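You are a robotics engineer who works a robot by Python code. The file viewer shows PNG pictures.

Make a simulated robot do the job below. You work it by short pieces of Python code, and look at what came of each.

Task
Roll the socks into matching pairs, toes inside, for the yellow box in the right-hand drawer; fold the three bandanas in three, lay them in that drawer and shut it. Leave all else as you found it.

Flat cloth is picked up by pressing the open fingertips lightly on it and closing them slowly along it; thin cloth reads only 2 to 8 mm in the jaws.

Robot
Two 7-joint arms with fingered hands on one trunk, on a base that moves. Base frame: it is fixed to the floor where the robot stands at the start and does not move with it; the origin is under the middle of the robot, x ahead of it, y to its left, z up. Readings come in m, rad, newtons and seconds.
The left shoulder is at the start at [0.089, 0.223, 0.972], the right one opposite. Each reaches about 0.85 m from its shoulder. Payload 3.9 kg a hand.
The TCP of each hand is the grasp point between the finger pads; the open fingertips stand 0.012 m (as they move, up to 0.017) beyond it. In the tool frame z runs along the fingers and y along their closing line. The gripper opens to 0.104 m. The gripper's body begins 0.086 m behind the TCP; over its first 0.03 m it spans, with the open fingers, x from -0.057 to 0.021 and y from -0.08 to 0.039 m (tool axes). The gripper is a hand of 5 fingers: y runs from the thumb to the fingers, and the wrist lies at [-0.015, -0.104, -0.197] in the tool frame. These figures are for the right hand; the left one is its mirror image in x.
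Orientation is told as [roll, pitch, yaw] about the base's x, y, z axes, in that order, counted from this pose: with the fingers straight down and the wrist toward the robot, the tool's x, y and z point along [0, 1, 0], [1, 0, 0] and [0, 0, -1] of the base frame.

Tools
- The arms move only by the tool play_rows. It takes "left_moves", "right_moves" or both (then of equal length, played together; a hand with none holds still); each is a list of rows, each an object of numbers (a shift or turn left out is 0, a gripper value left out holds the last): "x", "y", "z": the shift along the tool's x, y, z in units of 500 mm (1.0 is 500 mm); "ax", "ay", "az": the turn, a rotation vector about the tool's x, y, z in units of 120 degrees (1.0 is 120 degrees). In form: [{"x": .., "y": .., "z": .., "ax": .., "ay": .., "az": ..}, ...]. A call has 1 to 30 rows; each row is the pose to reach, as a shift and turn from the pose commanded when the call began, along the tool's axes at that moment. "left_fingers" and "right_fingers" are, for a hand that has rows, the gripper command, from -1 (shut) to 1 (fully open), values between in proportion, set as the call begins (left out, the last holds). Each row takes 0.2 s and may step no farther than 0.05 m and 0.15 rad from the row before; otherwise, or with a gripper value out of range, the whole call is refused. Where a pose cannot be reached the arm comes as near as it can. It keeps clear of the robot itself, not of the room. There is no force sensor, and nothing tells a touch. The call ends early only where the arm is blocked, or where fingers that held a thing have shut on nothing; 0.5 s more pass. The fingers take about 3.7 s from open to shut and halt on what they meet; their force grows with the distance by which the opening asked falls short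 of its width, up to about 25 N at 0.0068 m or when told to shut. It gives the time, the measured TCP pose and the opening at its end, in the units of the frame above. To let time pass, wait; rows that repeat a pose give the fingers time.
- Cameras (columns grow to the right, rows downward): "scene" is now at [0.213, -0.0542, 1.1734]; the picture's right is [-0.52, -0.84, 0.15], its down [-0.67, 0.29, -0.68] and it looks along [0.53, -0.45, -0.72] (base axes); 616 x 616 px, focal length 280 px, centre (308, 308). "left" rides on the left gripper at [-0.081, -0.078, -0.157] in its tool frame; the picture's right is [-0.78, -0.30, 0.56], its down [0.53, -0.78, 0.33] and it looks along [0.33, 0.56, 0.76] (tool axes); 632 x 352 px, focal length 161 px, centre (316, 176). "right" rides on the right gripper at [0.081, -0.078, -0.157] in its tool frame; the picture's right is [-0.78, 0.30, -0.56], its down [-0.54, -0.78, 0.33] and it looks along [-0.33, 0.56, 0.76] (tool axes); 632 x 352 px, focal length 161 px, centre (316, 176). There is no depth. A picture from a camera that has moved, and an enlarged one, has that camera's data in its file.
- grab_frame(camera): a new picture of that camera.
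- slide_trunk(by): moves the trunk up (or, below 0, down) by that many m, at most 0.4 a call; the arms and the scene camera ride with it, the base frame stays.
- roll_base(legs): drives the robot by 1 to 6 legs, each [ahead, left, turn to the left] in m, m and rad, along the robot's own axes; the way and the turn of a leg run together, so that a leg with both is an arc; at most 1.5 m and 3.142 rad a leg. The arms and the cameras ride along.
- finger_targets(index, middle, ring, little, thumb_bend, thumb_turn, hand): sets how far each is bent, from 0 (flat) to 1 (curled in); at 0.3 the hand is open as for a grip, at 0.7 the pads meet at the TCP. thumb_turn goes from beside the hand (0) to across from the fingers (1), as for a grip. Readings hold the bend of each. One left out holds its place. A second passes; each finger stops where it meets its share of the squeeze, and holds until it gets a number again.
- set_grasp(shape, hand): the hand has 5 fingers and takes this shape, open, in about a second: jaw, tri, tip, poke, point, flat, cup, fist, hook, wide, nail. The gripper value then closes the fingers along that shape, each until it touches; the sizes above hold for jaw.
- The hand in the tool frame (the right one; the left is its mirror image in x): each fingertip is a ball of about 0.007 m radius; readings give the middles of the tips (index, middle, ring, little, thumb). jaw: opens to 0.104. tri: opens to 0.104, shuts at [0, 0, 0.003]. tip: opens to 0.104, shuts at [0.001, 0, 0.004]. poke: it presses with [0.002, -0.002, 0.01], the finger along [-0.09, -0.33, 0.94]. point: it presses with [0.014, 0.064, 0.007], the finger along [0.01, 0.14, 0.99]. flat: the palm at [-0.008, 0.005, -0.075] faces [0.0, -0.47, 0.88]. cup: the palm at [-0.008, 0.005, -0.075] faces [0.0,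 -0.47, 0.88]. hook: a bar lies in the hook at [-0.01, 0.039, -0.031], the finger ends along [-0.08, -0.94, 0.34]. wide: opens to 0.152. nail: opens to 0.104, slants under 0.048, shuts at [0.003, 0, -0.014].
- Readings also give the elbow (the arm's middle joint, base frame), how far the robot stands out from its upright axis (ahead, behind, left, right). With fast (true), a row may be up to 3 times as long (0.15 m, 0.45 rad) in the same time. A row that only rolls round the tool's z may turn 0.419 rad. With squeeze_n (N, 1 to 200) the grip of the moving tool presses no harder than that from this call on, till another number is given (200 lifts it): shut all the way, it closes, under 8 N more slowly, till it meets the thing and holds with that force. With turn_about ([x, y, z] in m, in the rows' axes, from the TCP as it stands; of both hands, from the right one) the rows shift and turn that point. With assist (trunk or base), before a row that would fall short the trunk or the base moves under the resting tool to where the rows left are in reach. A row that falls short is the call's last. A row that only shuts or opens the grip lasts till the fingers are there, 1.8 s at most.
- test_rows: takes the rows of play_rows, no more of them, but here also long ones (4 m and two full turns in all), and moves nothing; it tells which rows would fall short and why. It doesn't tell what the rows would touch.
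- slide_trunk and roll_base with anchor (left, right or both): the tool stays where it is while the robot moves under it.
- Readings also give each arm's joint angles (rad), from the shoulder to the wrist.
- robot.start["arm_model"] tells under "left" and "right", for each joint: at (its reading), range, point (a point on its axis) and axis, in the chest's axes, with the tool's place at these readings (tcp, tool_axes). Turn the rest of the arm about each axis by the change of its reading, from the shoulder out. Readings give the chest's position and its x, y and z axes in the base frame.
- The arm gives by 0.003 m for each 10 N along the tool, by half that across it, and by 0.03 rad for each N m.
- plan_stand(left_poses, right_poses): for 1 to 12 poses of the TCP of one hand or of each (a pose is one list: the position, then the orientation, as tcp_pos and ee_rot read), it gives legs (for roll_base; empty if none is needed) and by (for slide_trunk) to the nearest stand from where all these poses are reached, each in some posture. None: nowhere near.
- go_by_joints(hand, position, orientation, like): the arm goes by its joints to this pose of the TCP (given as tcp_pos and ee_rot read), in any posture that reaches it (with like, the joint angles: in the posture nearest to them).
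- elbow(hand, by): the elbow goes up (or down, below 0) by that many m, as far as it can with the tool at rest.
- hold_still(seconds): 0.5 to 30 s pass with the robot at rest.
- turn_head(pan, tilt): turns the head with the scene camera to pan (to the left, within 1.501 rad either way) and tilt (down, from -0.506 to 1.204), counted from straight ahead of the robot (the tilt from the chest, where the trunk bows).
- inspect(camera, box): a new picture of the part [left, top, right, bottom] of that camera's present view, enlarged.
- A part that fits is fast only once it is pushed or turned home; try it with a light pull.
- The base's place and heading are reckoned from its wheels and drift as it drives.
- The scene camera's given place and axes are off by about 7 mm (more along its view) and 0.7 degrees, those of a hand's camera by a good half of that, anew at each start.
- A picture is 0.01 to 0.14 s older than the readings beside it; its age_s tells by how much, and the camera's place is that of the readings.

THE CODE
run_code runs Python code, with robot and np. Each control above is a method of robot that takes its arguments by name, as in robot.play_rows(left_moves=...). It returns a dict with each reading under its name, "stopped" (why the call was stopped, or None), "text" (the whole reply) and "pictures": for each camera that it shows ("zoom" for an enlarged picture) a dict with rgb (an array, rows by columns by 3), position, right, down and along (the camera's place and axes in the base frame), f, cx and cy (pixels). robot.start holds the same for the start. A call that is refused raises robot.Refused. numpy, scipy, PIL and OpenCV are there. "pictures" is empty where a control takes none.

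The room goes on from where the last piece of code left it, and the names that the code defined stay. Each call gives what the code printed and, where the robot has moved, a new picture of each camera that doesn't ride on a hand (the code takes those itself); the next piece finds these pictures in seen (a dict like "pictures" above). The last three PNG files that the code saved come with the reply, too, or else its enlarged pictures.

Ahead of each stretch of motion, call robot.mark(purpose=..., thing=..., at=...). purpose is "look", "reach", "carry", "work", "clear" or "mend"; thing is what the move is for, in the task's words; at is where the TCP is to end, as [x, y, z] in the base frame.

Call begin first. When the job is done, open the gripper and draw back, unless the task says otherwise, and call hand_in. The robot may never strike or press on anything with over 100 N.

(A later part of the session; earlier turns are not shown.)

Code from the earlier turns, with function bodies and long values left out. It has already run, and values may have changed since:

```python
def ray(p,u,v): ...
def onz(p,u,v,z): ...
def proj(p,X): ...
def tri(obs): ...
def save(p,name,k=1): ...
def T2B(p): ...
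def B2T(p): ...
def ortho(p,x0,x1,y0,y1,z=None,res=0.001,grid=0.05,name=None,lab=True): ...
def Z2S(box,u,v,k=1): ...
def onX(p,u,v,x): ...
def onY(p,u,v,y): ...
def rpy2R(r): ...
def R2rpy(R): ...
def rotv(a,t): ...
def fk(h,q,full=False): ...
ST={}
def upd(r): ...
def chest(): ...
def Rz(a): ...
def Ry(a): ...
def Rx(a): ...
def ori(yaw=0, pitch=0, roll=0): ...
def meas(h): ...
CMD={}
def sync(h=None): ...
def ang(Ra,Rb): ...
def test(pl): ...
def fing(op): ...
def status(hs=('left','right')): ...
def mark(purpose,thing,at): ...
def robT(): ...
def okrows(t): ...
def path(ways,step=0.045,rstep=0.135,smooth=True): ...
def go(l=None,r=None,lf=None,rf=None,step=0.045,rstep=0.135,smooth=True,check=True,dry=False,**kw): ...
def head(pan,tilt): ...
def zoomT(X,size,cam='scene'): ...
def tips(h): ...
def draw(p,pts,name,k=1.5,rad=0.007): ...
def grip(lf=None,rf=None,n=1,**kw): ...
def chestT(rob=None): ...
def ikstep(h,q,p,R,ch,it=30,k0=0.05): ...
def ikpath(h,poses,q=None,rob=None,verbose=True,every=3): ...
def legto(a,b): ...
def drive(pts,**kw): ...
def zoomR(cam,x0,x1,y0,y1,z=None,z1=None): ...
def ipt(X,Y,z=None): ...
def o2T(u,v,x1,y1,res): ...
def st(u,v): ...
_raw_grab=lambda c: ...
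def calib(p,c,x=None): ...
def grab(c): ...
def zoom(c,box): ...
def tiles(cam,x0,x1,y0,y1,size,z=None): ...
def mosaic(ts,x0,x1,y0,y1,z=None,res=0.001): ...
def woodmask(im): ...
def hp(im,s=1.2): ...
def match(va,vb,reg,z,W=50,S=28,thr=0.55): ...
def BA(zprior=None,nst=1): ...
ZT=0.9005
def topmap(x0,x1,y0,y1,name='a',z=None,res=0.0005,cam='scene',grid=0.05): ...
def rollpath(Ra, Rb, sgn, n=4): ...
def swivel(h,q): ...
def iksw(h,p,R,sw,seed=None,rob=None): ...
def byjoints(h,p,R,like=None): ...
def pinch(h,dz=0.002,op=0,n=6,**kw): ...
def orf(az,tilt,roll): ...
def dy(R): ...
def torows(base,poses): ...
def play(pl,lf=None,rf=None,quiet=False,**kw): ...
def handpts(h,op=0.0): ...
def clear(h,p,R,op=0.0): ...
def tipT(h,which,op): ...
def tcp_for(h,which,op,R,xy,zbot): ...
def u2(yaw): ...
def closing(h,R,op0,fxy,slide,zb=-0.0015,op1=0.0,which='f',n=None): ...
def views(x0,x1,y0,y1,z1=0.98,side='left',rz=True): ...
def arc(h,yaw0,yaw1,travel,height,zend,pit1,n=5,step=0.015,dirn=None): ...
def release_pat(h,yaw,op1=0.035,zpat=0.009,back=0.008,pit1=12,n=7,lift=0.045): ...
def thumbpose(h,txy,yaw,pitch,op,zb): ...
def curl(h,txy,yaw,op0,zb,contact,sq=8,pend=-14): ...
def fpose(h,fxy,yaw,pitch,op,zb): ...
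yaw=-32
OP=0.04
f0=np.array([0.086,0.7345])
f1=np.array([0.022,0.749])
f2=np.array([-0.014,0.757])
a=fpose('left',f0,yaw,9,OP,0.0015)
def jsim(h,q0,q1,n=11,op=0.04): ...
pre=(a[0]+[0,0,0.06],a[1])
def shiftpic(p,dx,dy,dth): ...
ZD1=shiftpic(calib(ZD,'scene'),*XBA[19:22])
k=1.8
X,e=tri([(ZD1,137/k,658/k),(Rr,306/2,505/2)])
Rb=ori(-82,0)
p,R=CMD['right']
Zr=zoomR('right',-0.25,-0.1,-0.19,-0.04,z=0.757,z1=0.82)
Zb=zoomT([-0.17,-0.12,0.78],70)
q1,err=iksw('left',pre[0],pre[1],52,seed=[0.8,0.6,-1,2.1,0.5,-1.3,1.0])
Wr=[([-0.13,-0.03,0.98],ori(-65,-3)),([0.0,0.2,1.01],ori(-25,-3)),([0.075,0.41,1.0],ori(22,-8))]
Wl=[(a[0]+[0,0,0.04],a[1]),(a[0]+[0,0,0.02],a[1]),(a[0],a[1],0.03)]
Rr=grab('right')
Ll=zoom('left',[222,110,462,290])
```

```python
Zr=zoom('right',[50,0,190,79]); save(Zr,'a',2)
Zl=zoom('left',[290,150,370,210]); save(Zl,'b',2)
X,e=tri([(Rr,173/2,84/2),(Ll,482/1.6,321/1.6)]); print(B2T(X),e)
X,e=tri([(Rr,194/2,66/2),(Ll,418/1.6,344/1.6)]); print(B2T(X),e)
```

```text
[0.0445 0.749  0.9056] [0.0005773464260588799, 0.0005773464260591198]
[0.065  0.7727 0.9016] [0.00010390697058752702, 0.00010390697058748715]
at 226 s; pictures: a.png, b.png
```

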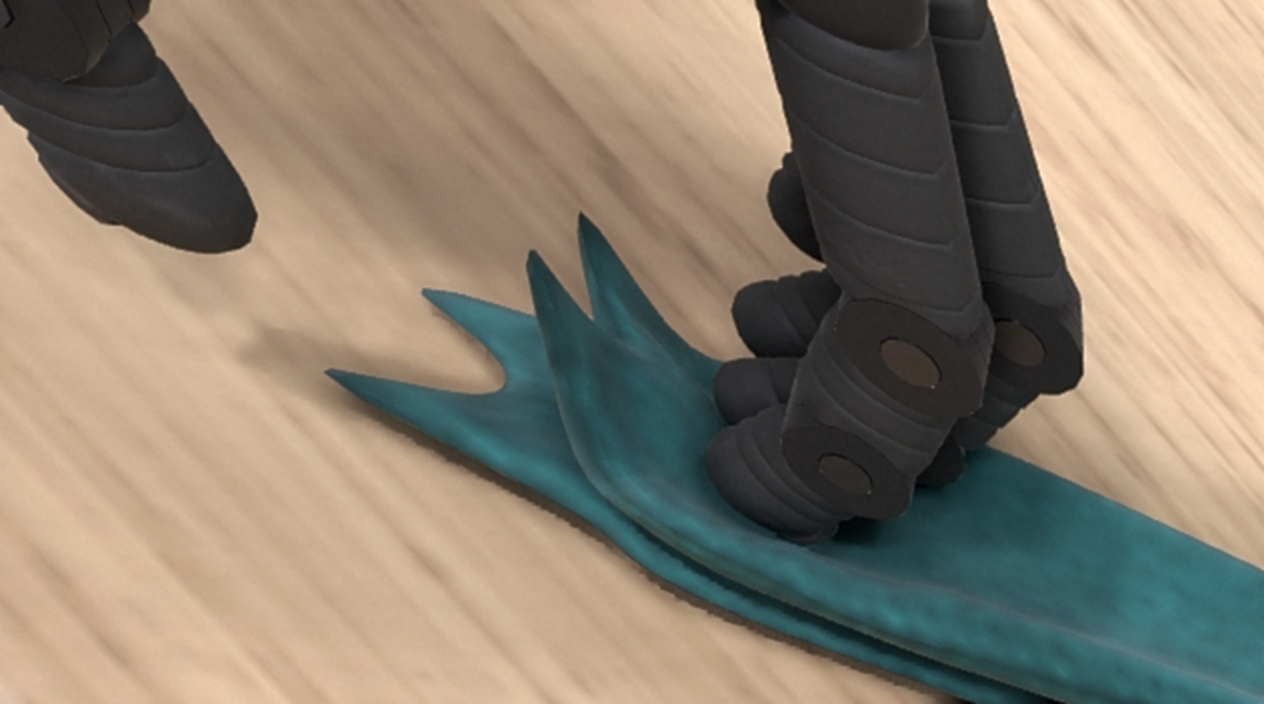

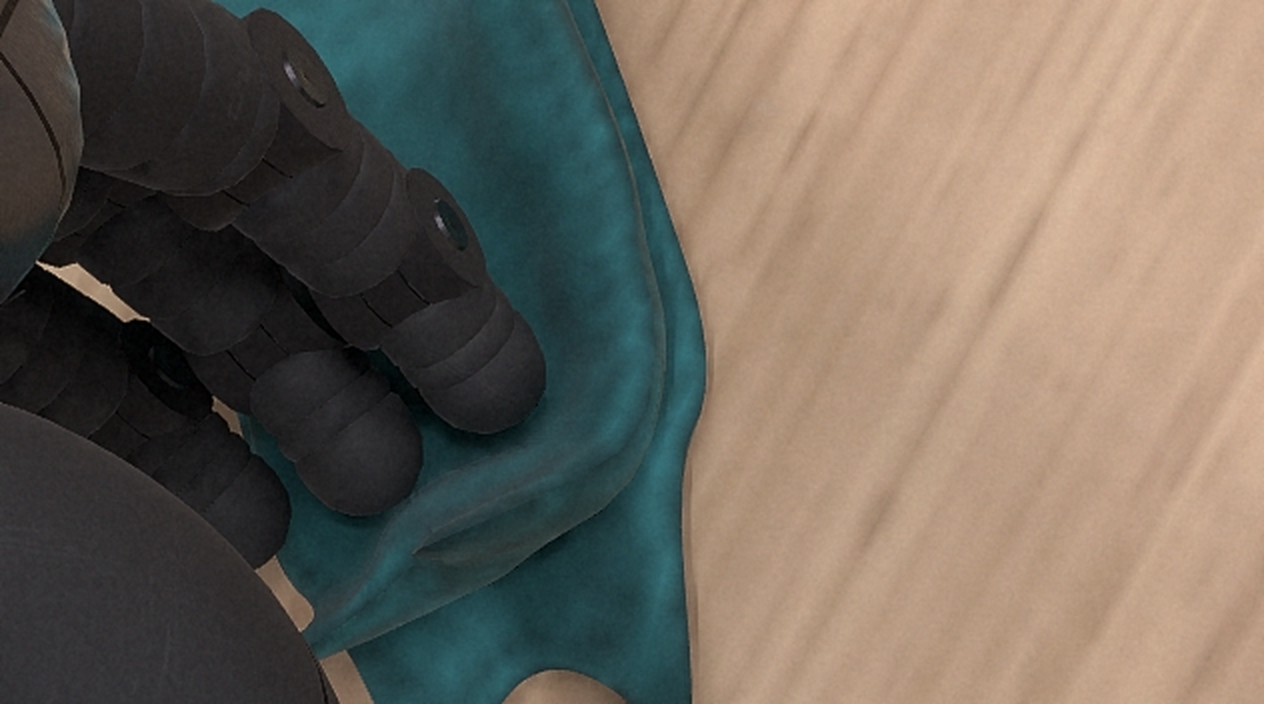

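```python
a=fpose('left',f0,yaw,9,OP,0.001); b=fpose('left',f1,yaw,9,OP,0.001); c=fpose('left',(f1+f2)/2+[0.002,0],yaw,-14,OP,0.0012); d_=fpose('left',f2+[0.005,0],yaw,-36,OP,0.002)
mark('work','teal socks, toes over the bench edge',d_[0])
go(l=[(b[0],b[1],0.012),(c[0],c[1],0.01),(d_[0],d_[1],0.01)],rstep=0.12)
print(B2T(tips('left')))
Zs=topmap(-0.08,0.26,0.64,0.86,z=ZT+0.008,res=0.0004)
Zr=zoomR('right',-0.07,0.08,0.7,0.82,z=0.87,z1=0.95); save(Zr,'b',2)
Ll=zoom('left',[222,110,462,290]); save(Ll,'c',1.6)
```

```text
left T [-0.0316  0.7684  0.8986] err [-0.5 -0.1  0.5] ang 0.002 open 0.04 q [-0.023, 0.836, -1.059, 2.36, -0.752, -0.721, 1.201]
t 228.9 stopped None
[[-0.0145  0.7514  0.9116]
 [-0.0053  0.7648  0.9105]
 [ 0.0017  0.7799  0.9143]
 [ 0.0051  0.796   0.9248]
 [-0.0493  0.7796  0.8796]]
at 229 s; pictures: scene, a.png, b.png, c.png
```

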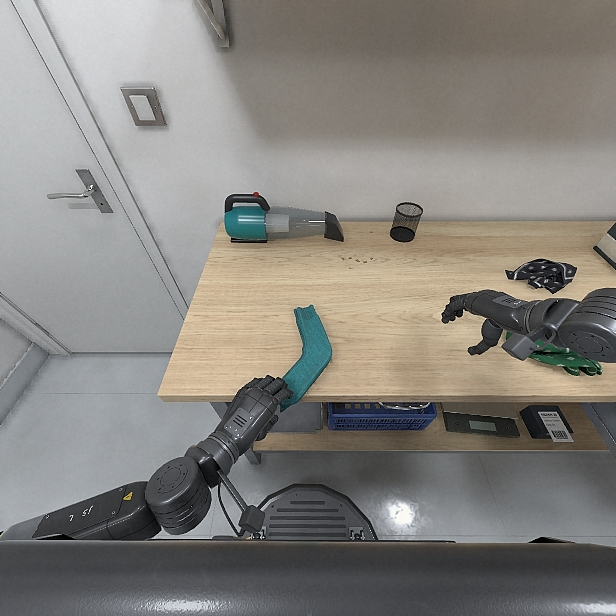

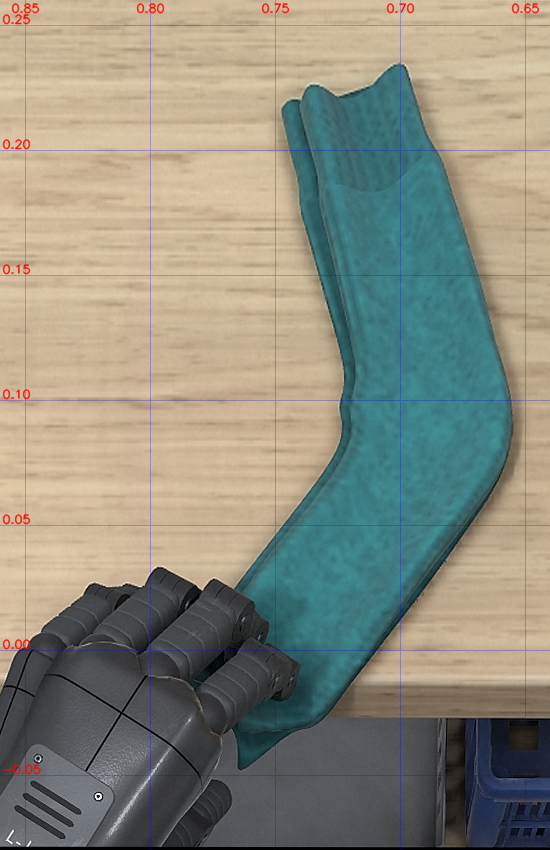

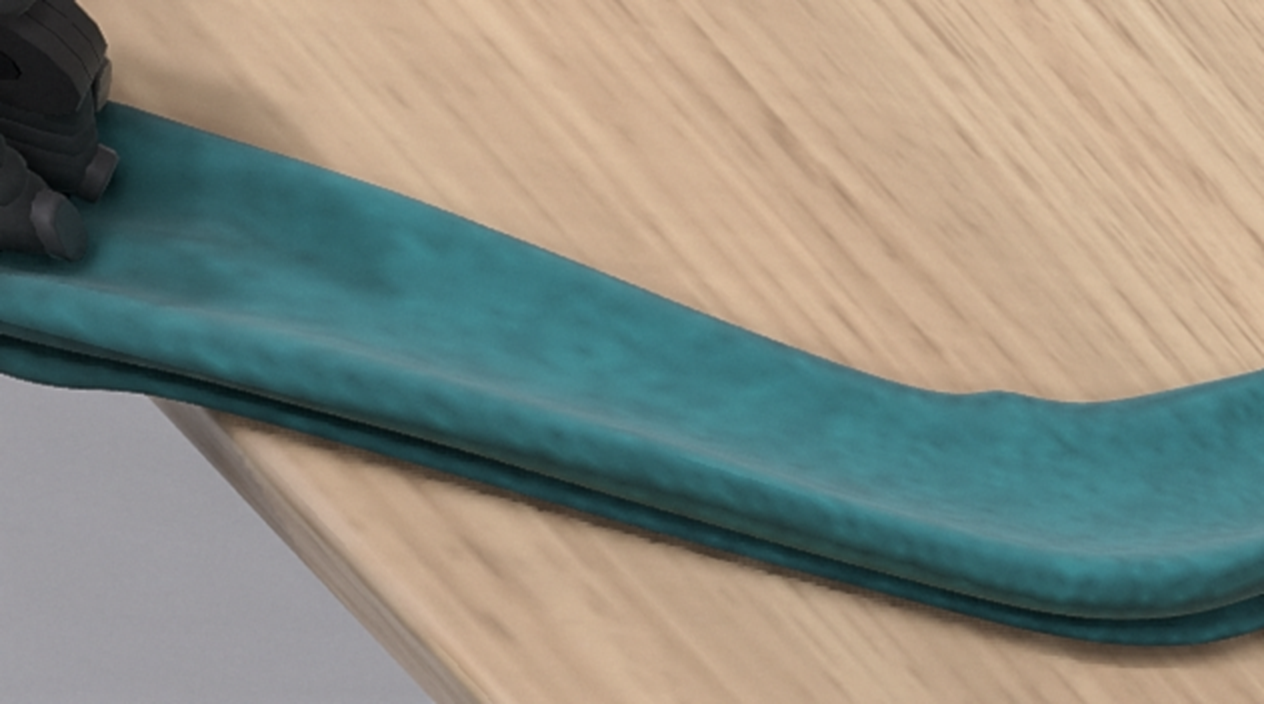

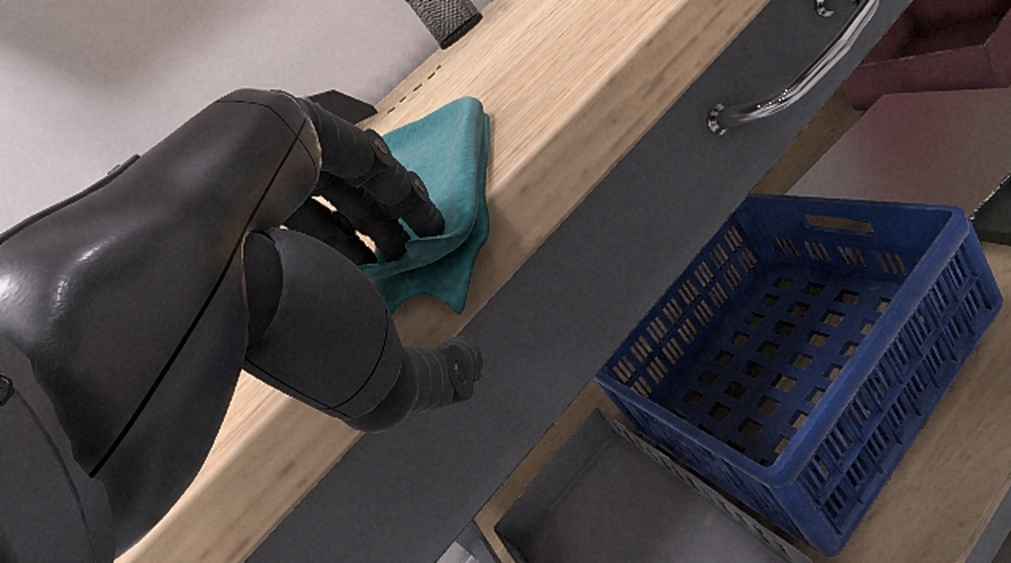

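```python
rows=[fpose('left',f2+[0.005-0.005*i/7,0],yaw,-36+i*0.8,max(0.002,OP-0.0056*i),0.002+0.003*max(0,(i-4)/4)) for i in range(1,9)]
play({'left':rows},lf=0,squeeze_n=8)
print(B2T(tips('left')),ST['left_fingertips'])
Ll=zoom('left',[262,140,402,240]); save(Ll,'d',1.5)
p,R=CMD['left']; dv=u2(-35)
mark('work','teal socks, rolling from the toes',p+0.07*dv+[0,0,0.022])
W=[(p+0.002*dv+[0,0,0.016],ori(-33,-12),0.015),(p+0.016*dv+[0,0,0.034],ori(-34,14),0.015),(p+0.044*dv+[0,0,0.036],ori(-35,38),0.015),(p+0.068*dv+[0,0,0.024],ori(-35,55),0.012)]
print(clear('left',W[-1][0],W[-1][1]),W[-1][0])
go(l=W,rstep=0.11)
Zc=zoomR('scene',-0.04,0.12,0.66,0.8,z1=0.96); save(Zc,'a',1.4)
Zr=zoomR('right',-0.03,0.1,0.68,0.8,z1=0.96); save(Zr,'b',2)
```

```text
left T [-0.0239  0.7605  0.9137] err [0.1 0.1 0.3] ang 0.003 open 0.0 q [0.138, 0.803, -1.112, 2.429, -0.445, -0.904, 1.004]
t 231.2 stopped None
[[-0.0224  0.7514  0.913 ]
 [-0.0138  0.7687  0.9106]
 [-0.0087  0.7837  0.913 ]
 [-0.0051  0.7985  0.9252]
 [-0.0288  0.7638  0.9051]] [[-0.0069, 0.005, 0.0036], [0.0122, 0.0021, 0.0048], [0.0277, 0.0001, 0.0009], [0.0422, 0.0019, -0.012], [0.0001, -0.0094, 0.0045]]
(0.0203, 0) [0.0318 0.7214 0.9374]
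left T [0.0316 0.7209 0.9374] err [-0.1 -0.5  0. ] ang 0.003 open 0.0 q [1.244, 0.115, -1.445, 1.363, 1.419, -1.836, 0.642]
t 235.5 stopped None
at 235 s; pictures: scene, d.png, a.png, b.png
```

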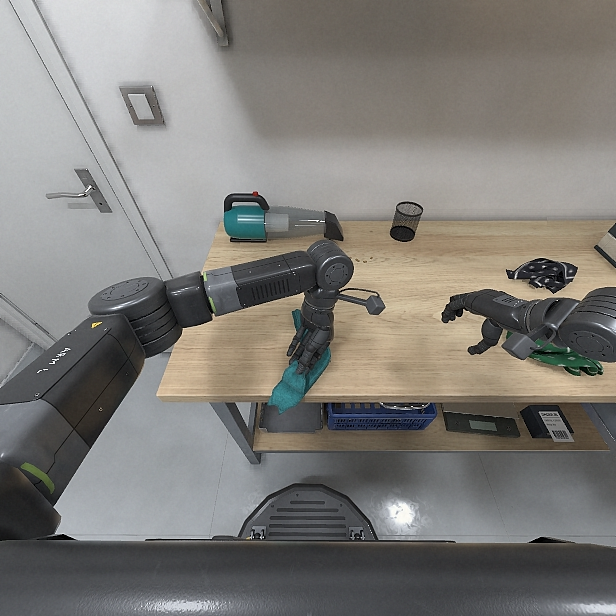

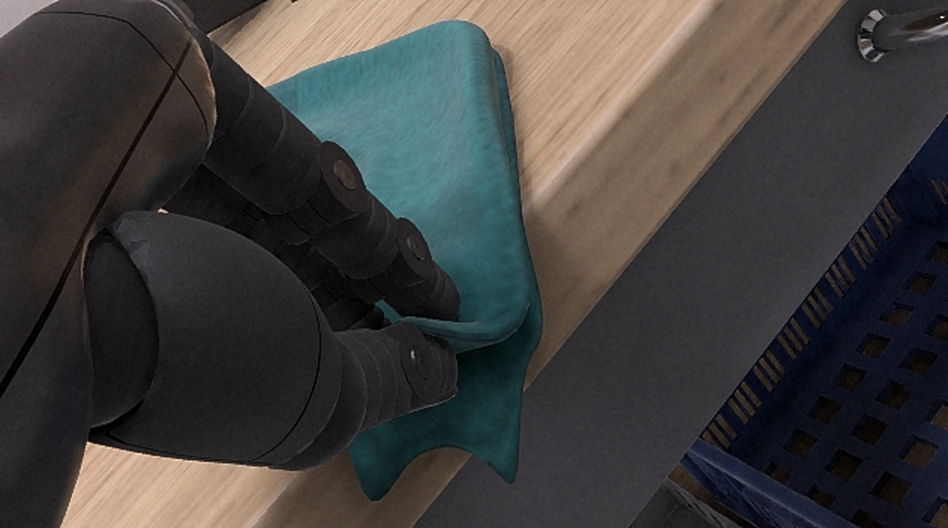

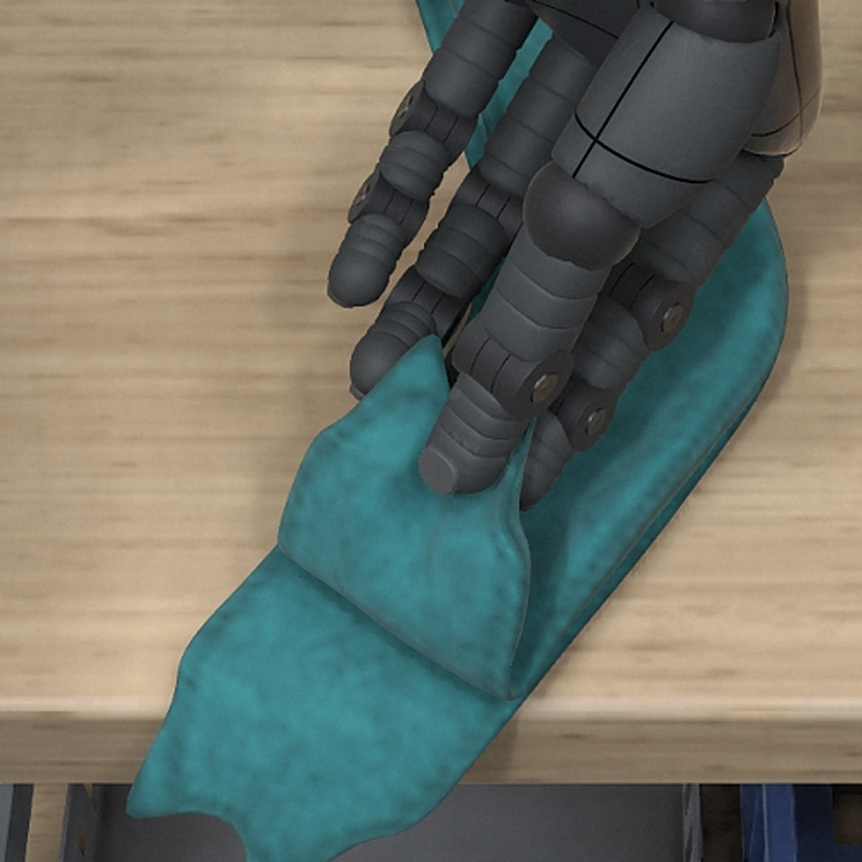

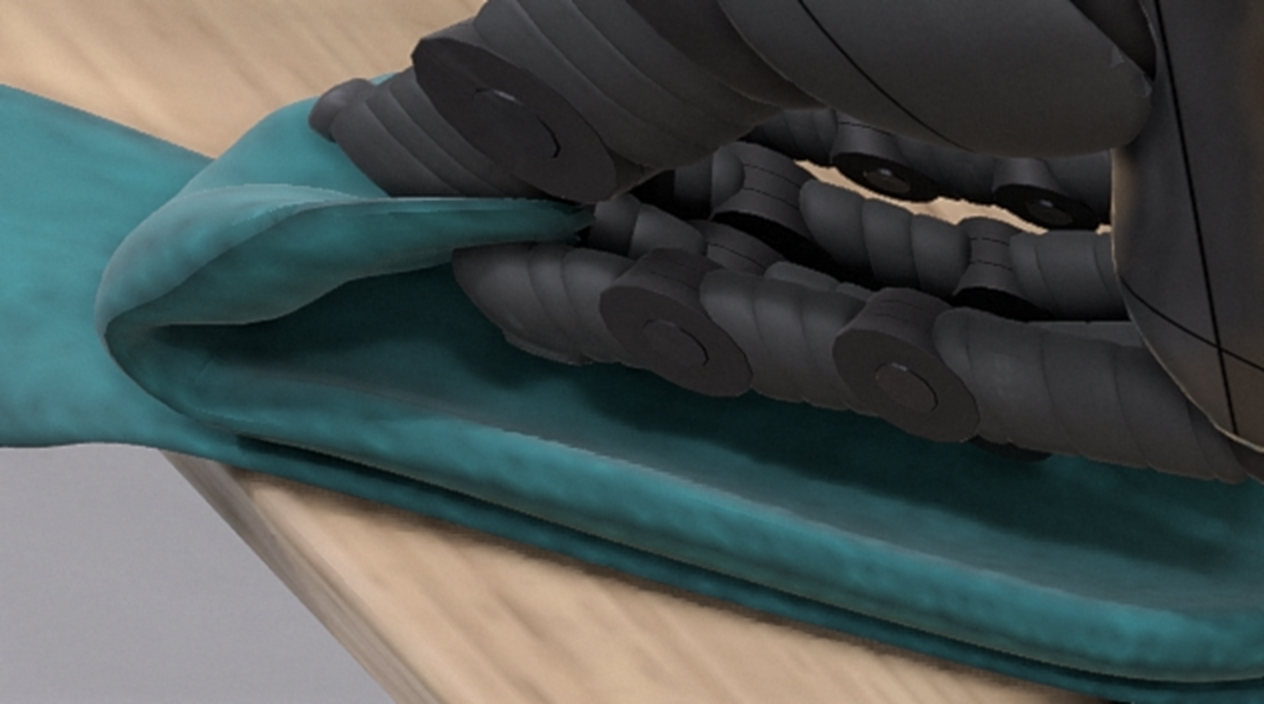

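```python
def release_pat2(h,yaw,op1=0.035,zpat=0.009,fwd=0.004,pit1=-10,n=9,lift=0.04):
    """mirror of release_pat: the thumb stays on the flap, the fingers swing out from under it"""
    p,R=CMD[h]; pit0=np.degrees(-np.arcsin(R[2,1])); f0_=p+R@tipT(h,'t',0.0); rows=[]
    for i in range(1,n+1):
        t=i/n; op=min(op1,0.0056*i); Rr_=ori(yaw,pit0+(pit1-pit0)*t)
        if ang(rows[-1][1] if rows else R,Rr_)>0.148: raise RuntimeError('too fast')
        f=f0_+u2(yaw)*fwd*t+np.array([0,0,0.003*np.sin(np.pi*t)])
        rows.append((f-Rr_@tipT(h,'t',op),Rr_))
    pe=tcp_for(h,'t',op1,Rr_,f[:2],zpat)
    for t in (0.5,1): rows.append((rows[n-1][0]*(1-t)+pe*t,Rr_))
    rows.append((pe,Rr_))
    for t in (0.25,0.6,1): rows.append((pe+[0,0,lift*t],Rr_))
    return play({h:rows},**{('lf' if h=='left' else 'rf'):op1})
p,R=CMD['left']
go(l=[(p+0.004*dv+[0,0,-0.008],R,0.006)],quiet=True)
release_pat2('left',-35,op1=0.04,zpat=0.005,fwd=-0.012,pit1=-12)
Zs=topmap(-0.08,0.14,0.64,0.84,z=ZT+0.005,res=0.0003,grid=0.02)
Rr=grab('right'); Zr=zoom('right',[0,0,160,90]); save(Zr,'b',2)
Ll=zoom('left',[222,110,462,290]); save(Ll,'c',1.6)
```

```text
left T [0.041  0.7145 0.9626] err [-0.3 -0.2 -0.1] ang 0.004 open 0.0392 q [1.098, 0.62, -1.522, 2.304, 0.368, -1.248, 1.147]
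t 239.9 stopped None
at 240 s; pictures: scene, a.png, b.png, c.png
```

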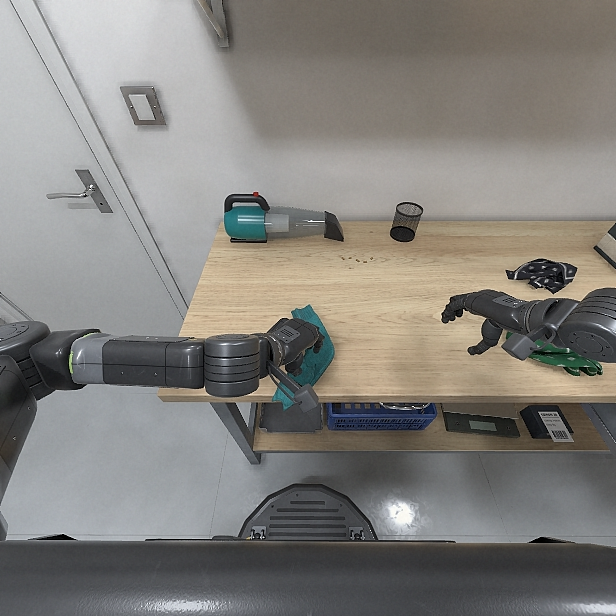

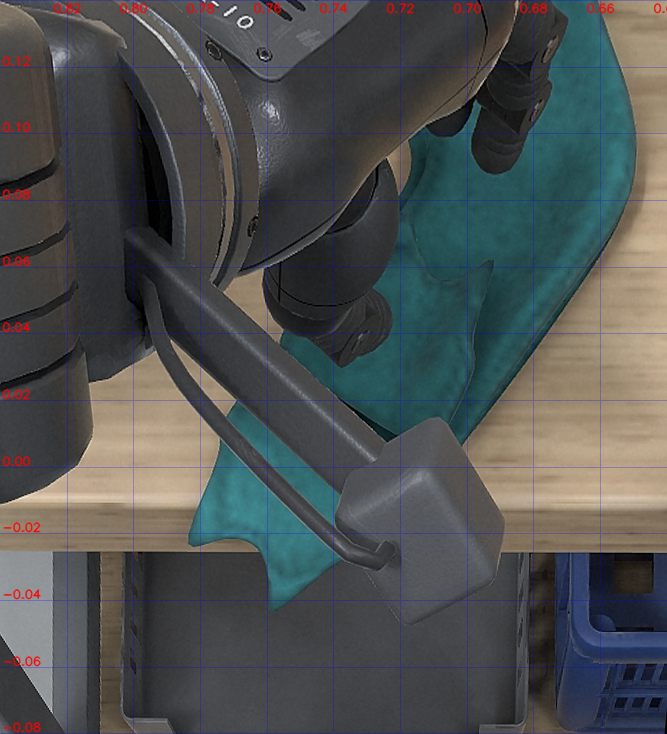

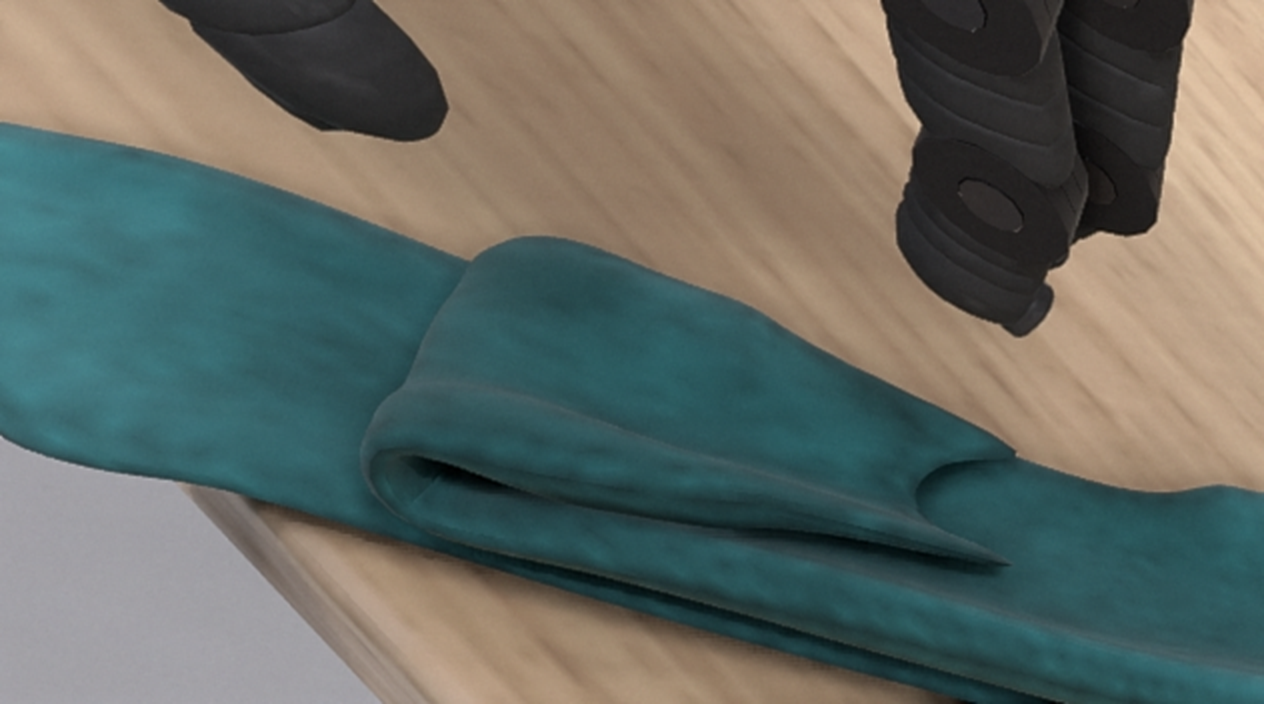

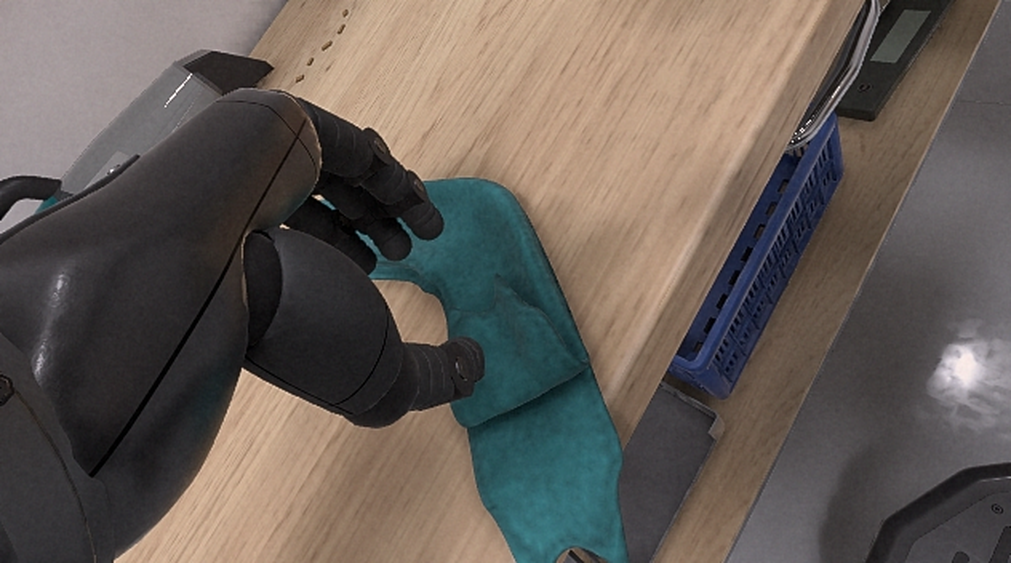

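```python
yaw=-33
g0=np.array([0.004,0.7445]); g1=np.array([-0.012,0.749])
a=fpose('left',g0,yaw,-5,OP,0.03); b=fpose('left',g0,yaw,-25,OP,0.008); c=fpose('left',g0,yaw,-28,OP,-0.0003); d_=fpose('left',g1,yaw,-38,OP,0.0)
mark('work','teal socks, bottom toe',d_[0])
go(l=[(a[0],a[1],0.03),(b[0],b[1],0.015),(c[0],c[1],0.005),(d_[0],d_[1],0.006)],rstep=0.12)
print(B2T(tips('left')))
Ll=zoom('left',[262,140,402,240]); save(Ll,'b',1.5)
Zs=topmap(-0.08,0.14,0.64,0.84,z=ZT+0.005,res=0.0003,grid=0.02)
```

```text
left T [-0.0342  0.7609  0.8954] err [-0.6  0.3  0.1] ang 0.004 open 0.0402 q [0.546, 0.888, -1.723, 2.332, -0.937, -1.011, 1.599]
t 242.8 stopped None
[[-0.0171  0.7429  0.9093]
 [-0.0091  0.7565  0.9098]
 [-0.0001  0.7715  0.913 ]
 [ 0.0019  0.7893  0.9231]
 [-0.0523  0.7726  0.8753]]
at 243 s; pictures: scene, b.png, a.png
```

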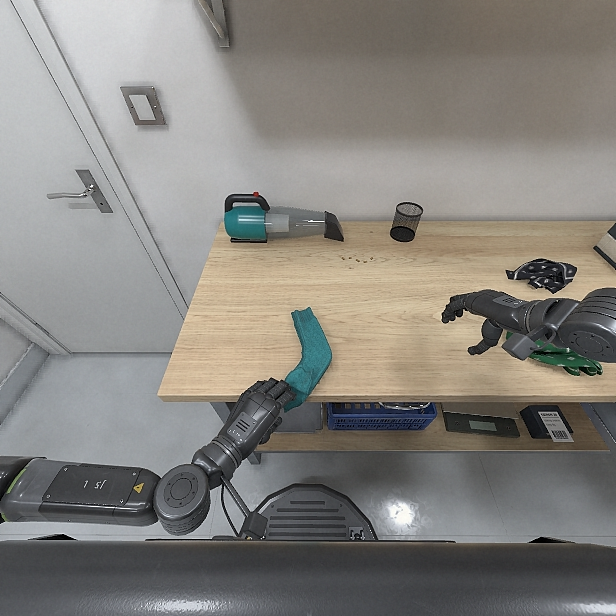

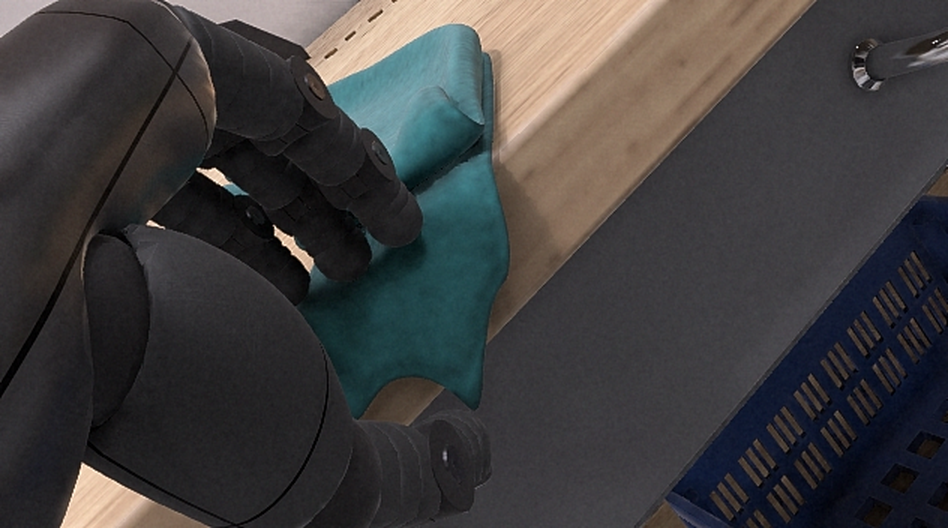

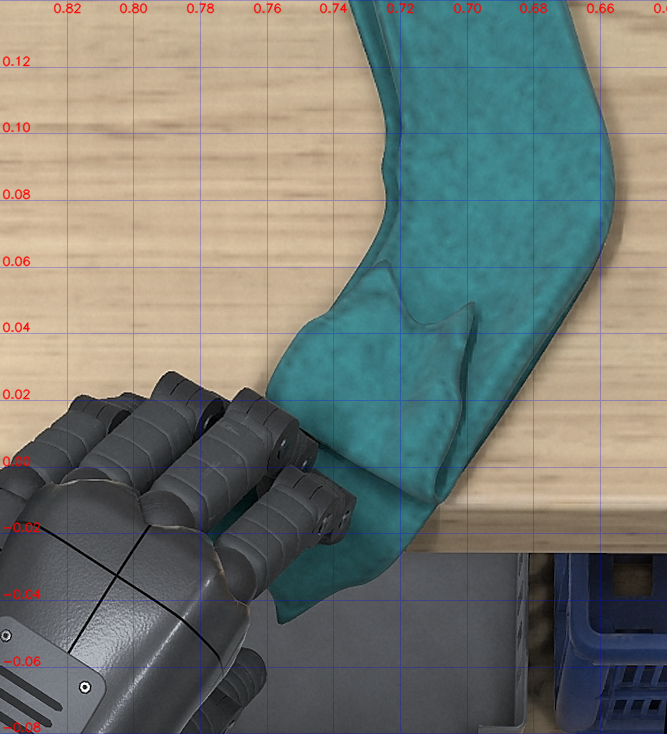

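```python
uv=proj(Zs,T2B(np.array([0.14-623*0.0003,0.84-279*0.0003,ZT+0.005])))
X,e=tri([(Zs,*uv),(Ll,473/1.5,408/1.5)]); print('tip',B2T(X),e)
for z in (0.9,0.895,0.89,0.885): print(z,'notch',B2T(onz(Ll,415/1.5,377/1.5,z)),'tip',B2T(onz(Ll,473/1.5,408/1.5,z)))
```

```text
tip [-0.0326  0.7598  0.8672] [0.00016849590432089096, 0.0001684959043210567]
0.9 notch [-0.0675  0.7683  0.9   ] tip [-0.0902  0.7669  0.9   ]
0.895 notch [-0.0571  0.7673  0.895 ] tip [-0.0814  0.7658  0.895 ]
0.89 notch [-0.0466  0.7664  0.89  ] tip [-0.0726  0.7648  0.89  ]
0.885 notch [-0.0361  0.7654  0.885 ] tip [-0.0638  0.7637  0.885 ]
at 243 s; pictures: none, as the robot has not moved
```

```python
def tpose(h,t3,yaw,pitch,op):
    R=ori(yaw,pitch); return (np.array(t3)-R@tipT(h,'t',op),R)
yaw=-30
s1=tpose('left',[-0.05,0.772,0.872],yaw,-45,0.06); s2=tpose('left',[-0.045,0.768,0.864],yaw,-50,0.07); s3=tpose('left',[-0.0235,0.760,0.864],yaw,-50,0.07); s4=tpose('left',[-0.0235,0.759,0.893],yaw,-42,0.07)
W=[(s1[0],s1[1],0.005),(s2[0],s2[1],0.005),(s3[0],s3[1],0.007),(s4[0],s4[1],0.007)]
go(l=W,lf=0.07,rstep=0.06,smooth=False)
print(B2T(tips('left')))
Ll=zoom('left',[262,140,402,260]); save(Ll,'b',1.5)
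Zc=zoomR('scene',-0.07,0.06,0.68,0.82,z=0.87,z1=0.94); save(Zc,'a',1.4)
```

```text
left T [0.0014 0.7444 0.9236] err [-0.8  0.3 -0.2] ang 0.003 open 0.068 q [0.588, 0.815, -1.653, 2.323, -0.873, -1.059, 1.564]
t 245.6 stopped None
[[ 0.0277  0.7218  0.9481]
 [ 0.0371  0.7365  0.95  ]
 [ 0.0421  0.7529  0.9525]
 [ 0.0425  0.7689  0.9619]
 [-0.0246  0.7592  0.8927]]
at 246 s; pictures: scene, b.png, a.png
```

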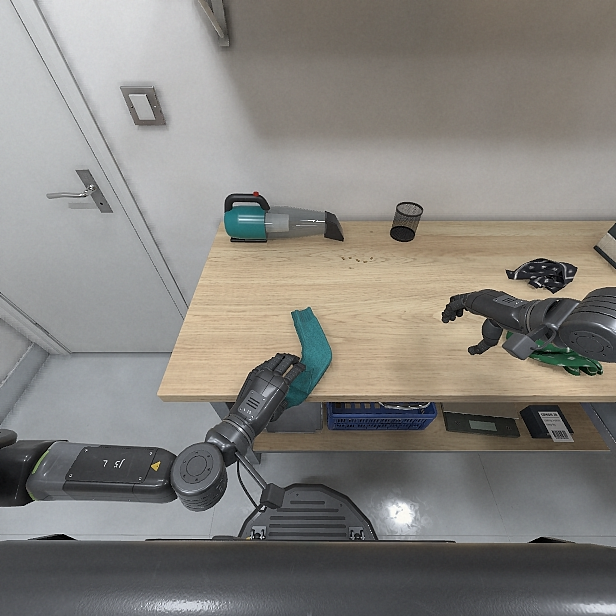

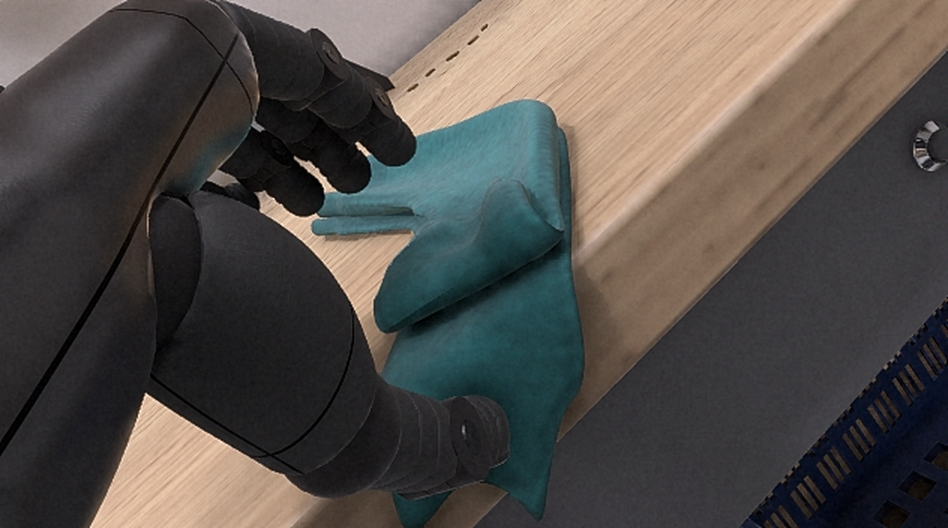

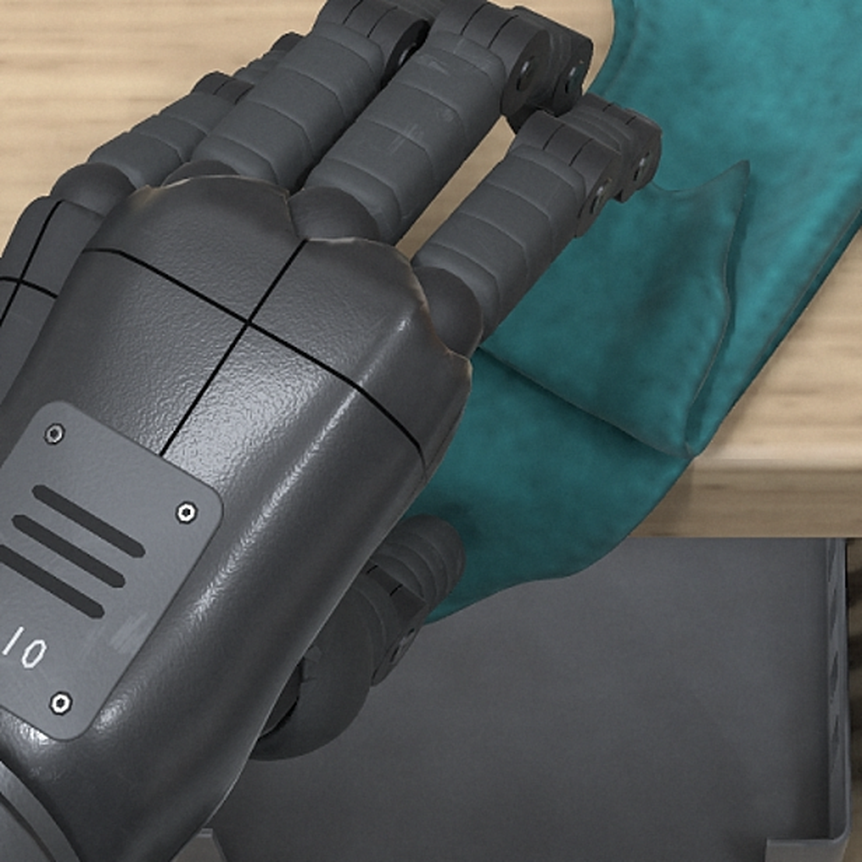

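```python
import inspect as _i
status()
```

```text
left T [0.0014 0.7444 0.9236] err [-0.8  0.3 -0.2] ang 0.003 open 0.068 q [0.588, 0.815, -1.653, 2.323, -0.873, -1.059, 1.564]
right T [0.0745 0.4094 1.0002] err [-0.5 -0.6  0.2] ang 0.005 open 0.0596 q [0.051, 1.403, -0.185, 2.241, 1.061, -0.822, 0.419]
t 245.6 stopped None
at 246 s; pictures: none, as the robot has not moved
```

```python
p,q=views(-0.08,0.26,0.6,0.85)
```

```text
at 246 s; pictures: a.png, b.png, c.png
```

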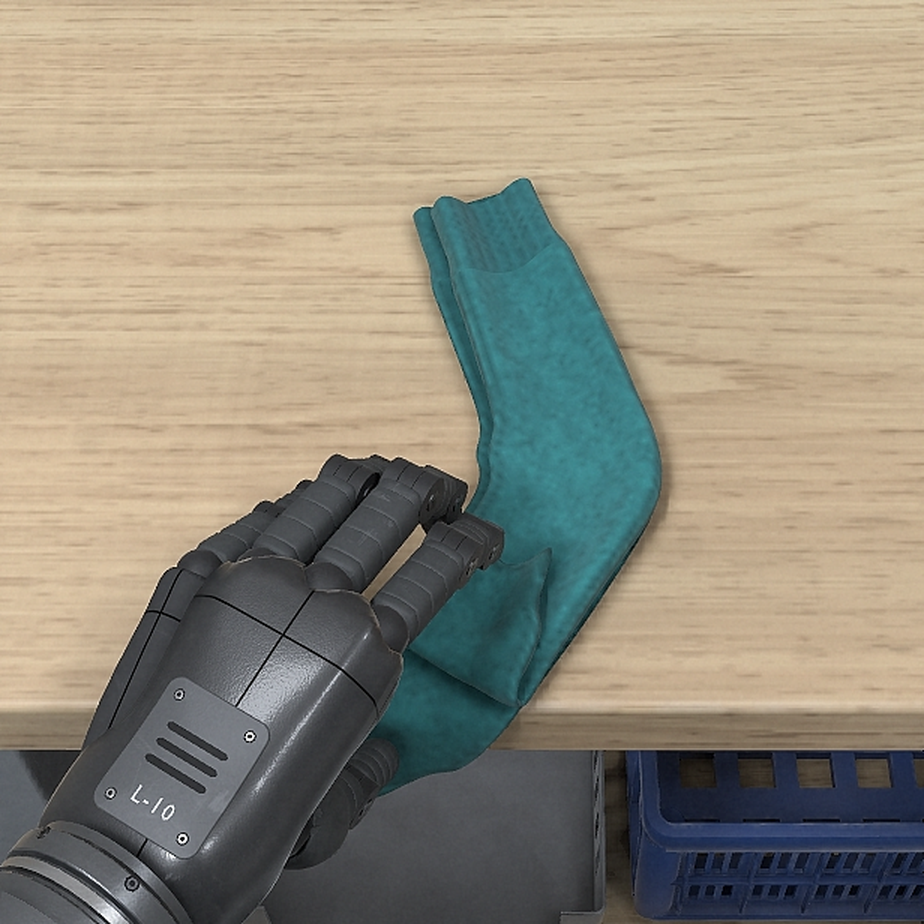

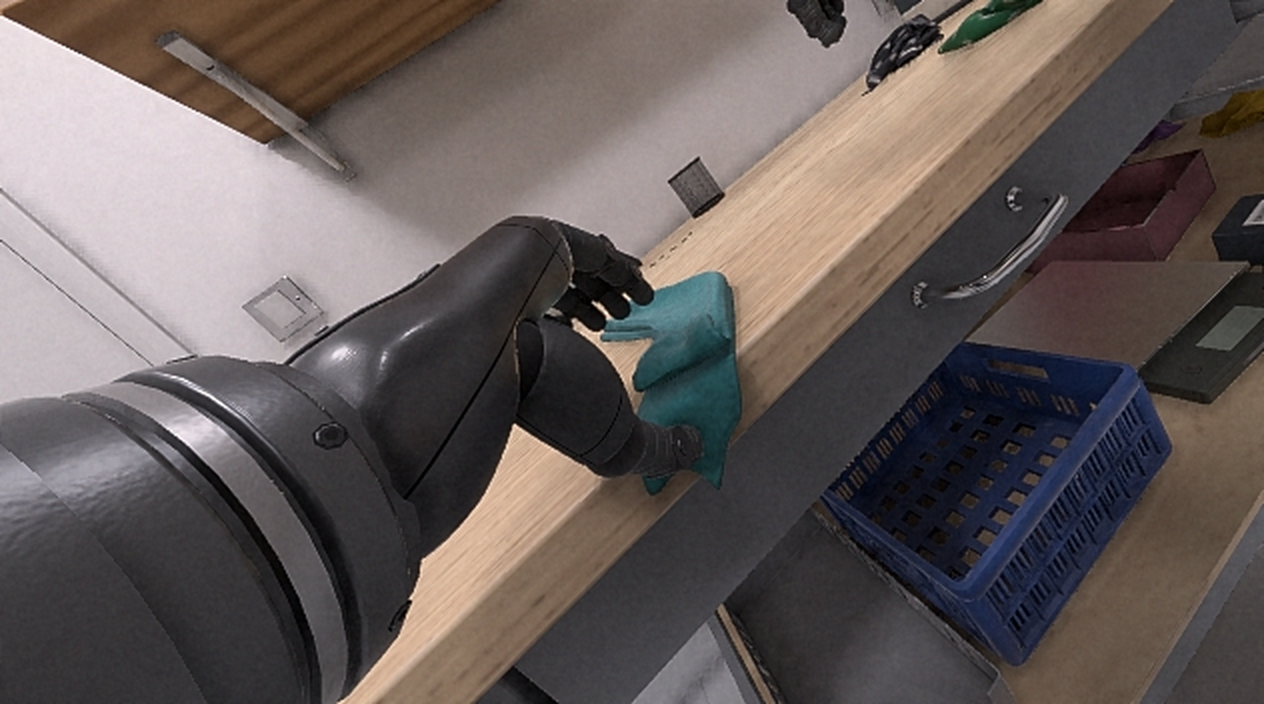

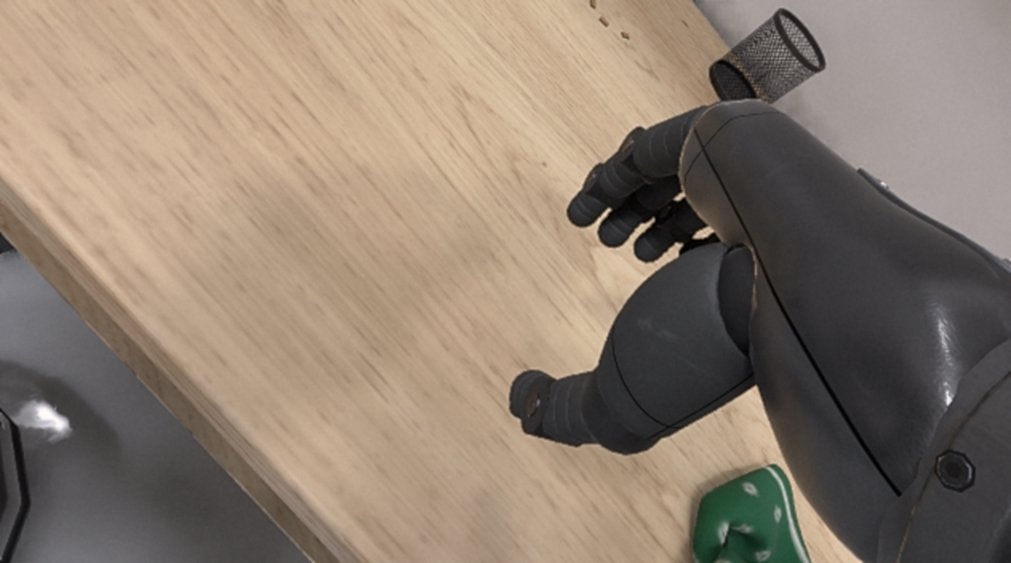

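```python
q=zoom('left',[270,120,400,260]); save(q,'b',1.4)
p=topmap(-0.06,0.26,0.62,0.82,'a',z=ZT+0.01,res=0.0003,grid=0.02)
print(B2T(np.array(tips('left'))).round(4))
```

```text
[[ 0.0277  0.7218  0.9481]
 [ 0.0371  0.7365  0.95  ]
 [ 0.0421  0.7529  0.9525]
 [ 0.0425  0.7689  0.9619]
 [-0.0246  0.7592  0.8927]]
at 246 s; pictures: b.png, a.png
```

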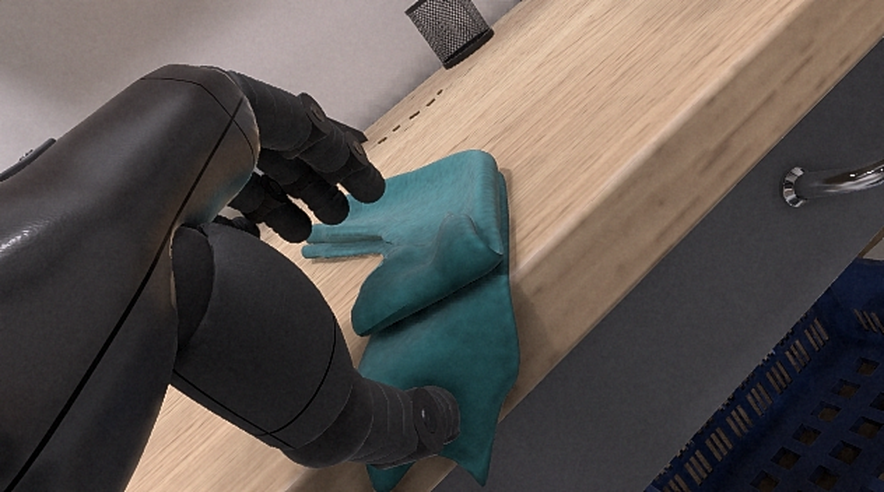

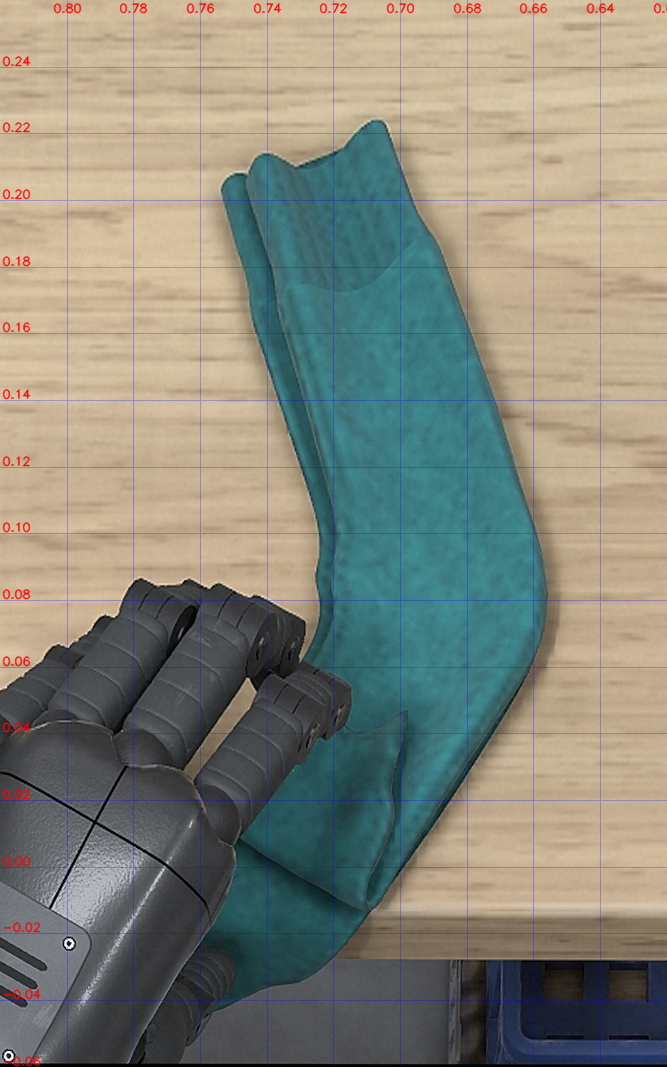

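```python
p=topmap(-0.05,0.07,0.64,0.78,'a',z=ZT,res=0.00015,grid=0.01)
print(B2T(p['position']))
q=zoom('left',[250,100,450,300])
from PIL import Image, ImageDraw
im=Image.fromarray(q['rgb']); d=ImageDraw.Draw(im)
for X,z,c in[(-0.013,ZT,'red'),(-0.008,ZT,'yellow'),(-0.013,0.865,'red')]:
    uv=proj(q,T2B(np.array([[X,y,z] for y in np.linspace(0.55,0.85,16)])))
    for u,v in uv: d.ellipse([u-1.5,v-1.5,u+1.5,v+1.5],fill=c)
im=im.resize((im.width*2,im.height*2)); im.save('b.png')
```

```text
[-0.2511  0.7094  1.4549]
at 246 s; pictures: a.png, b.png
```

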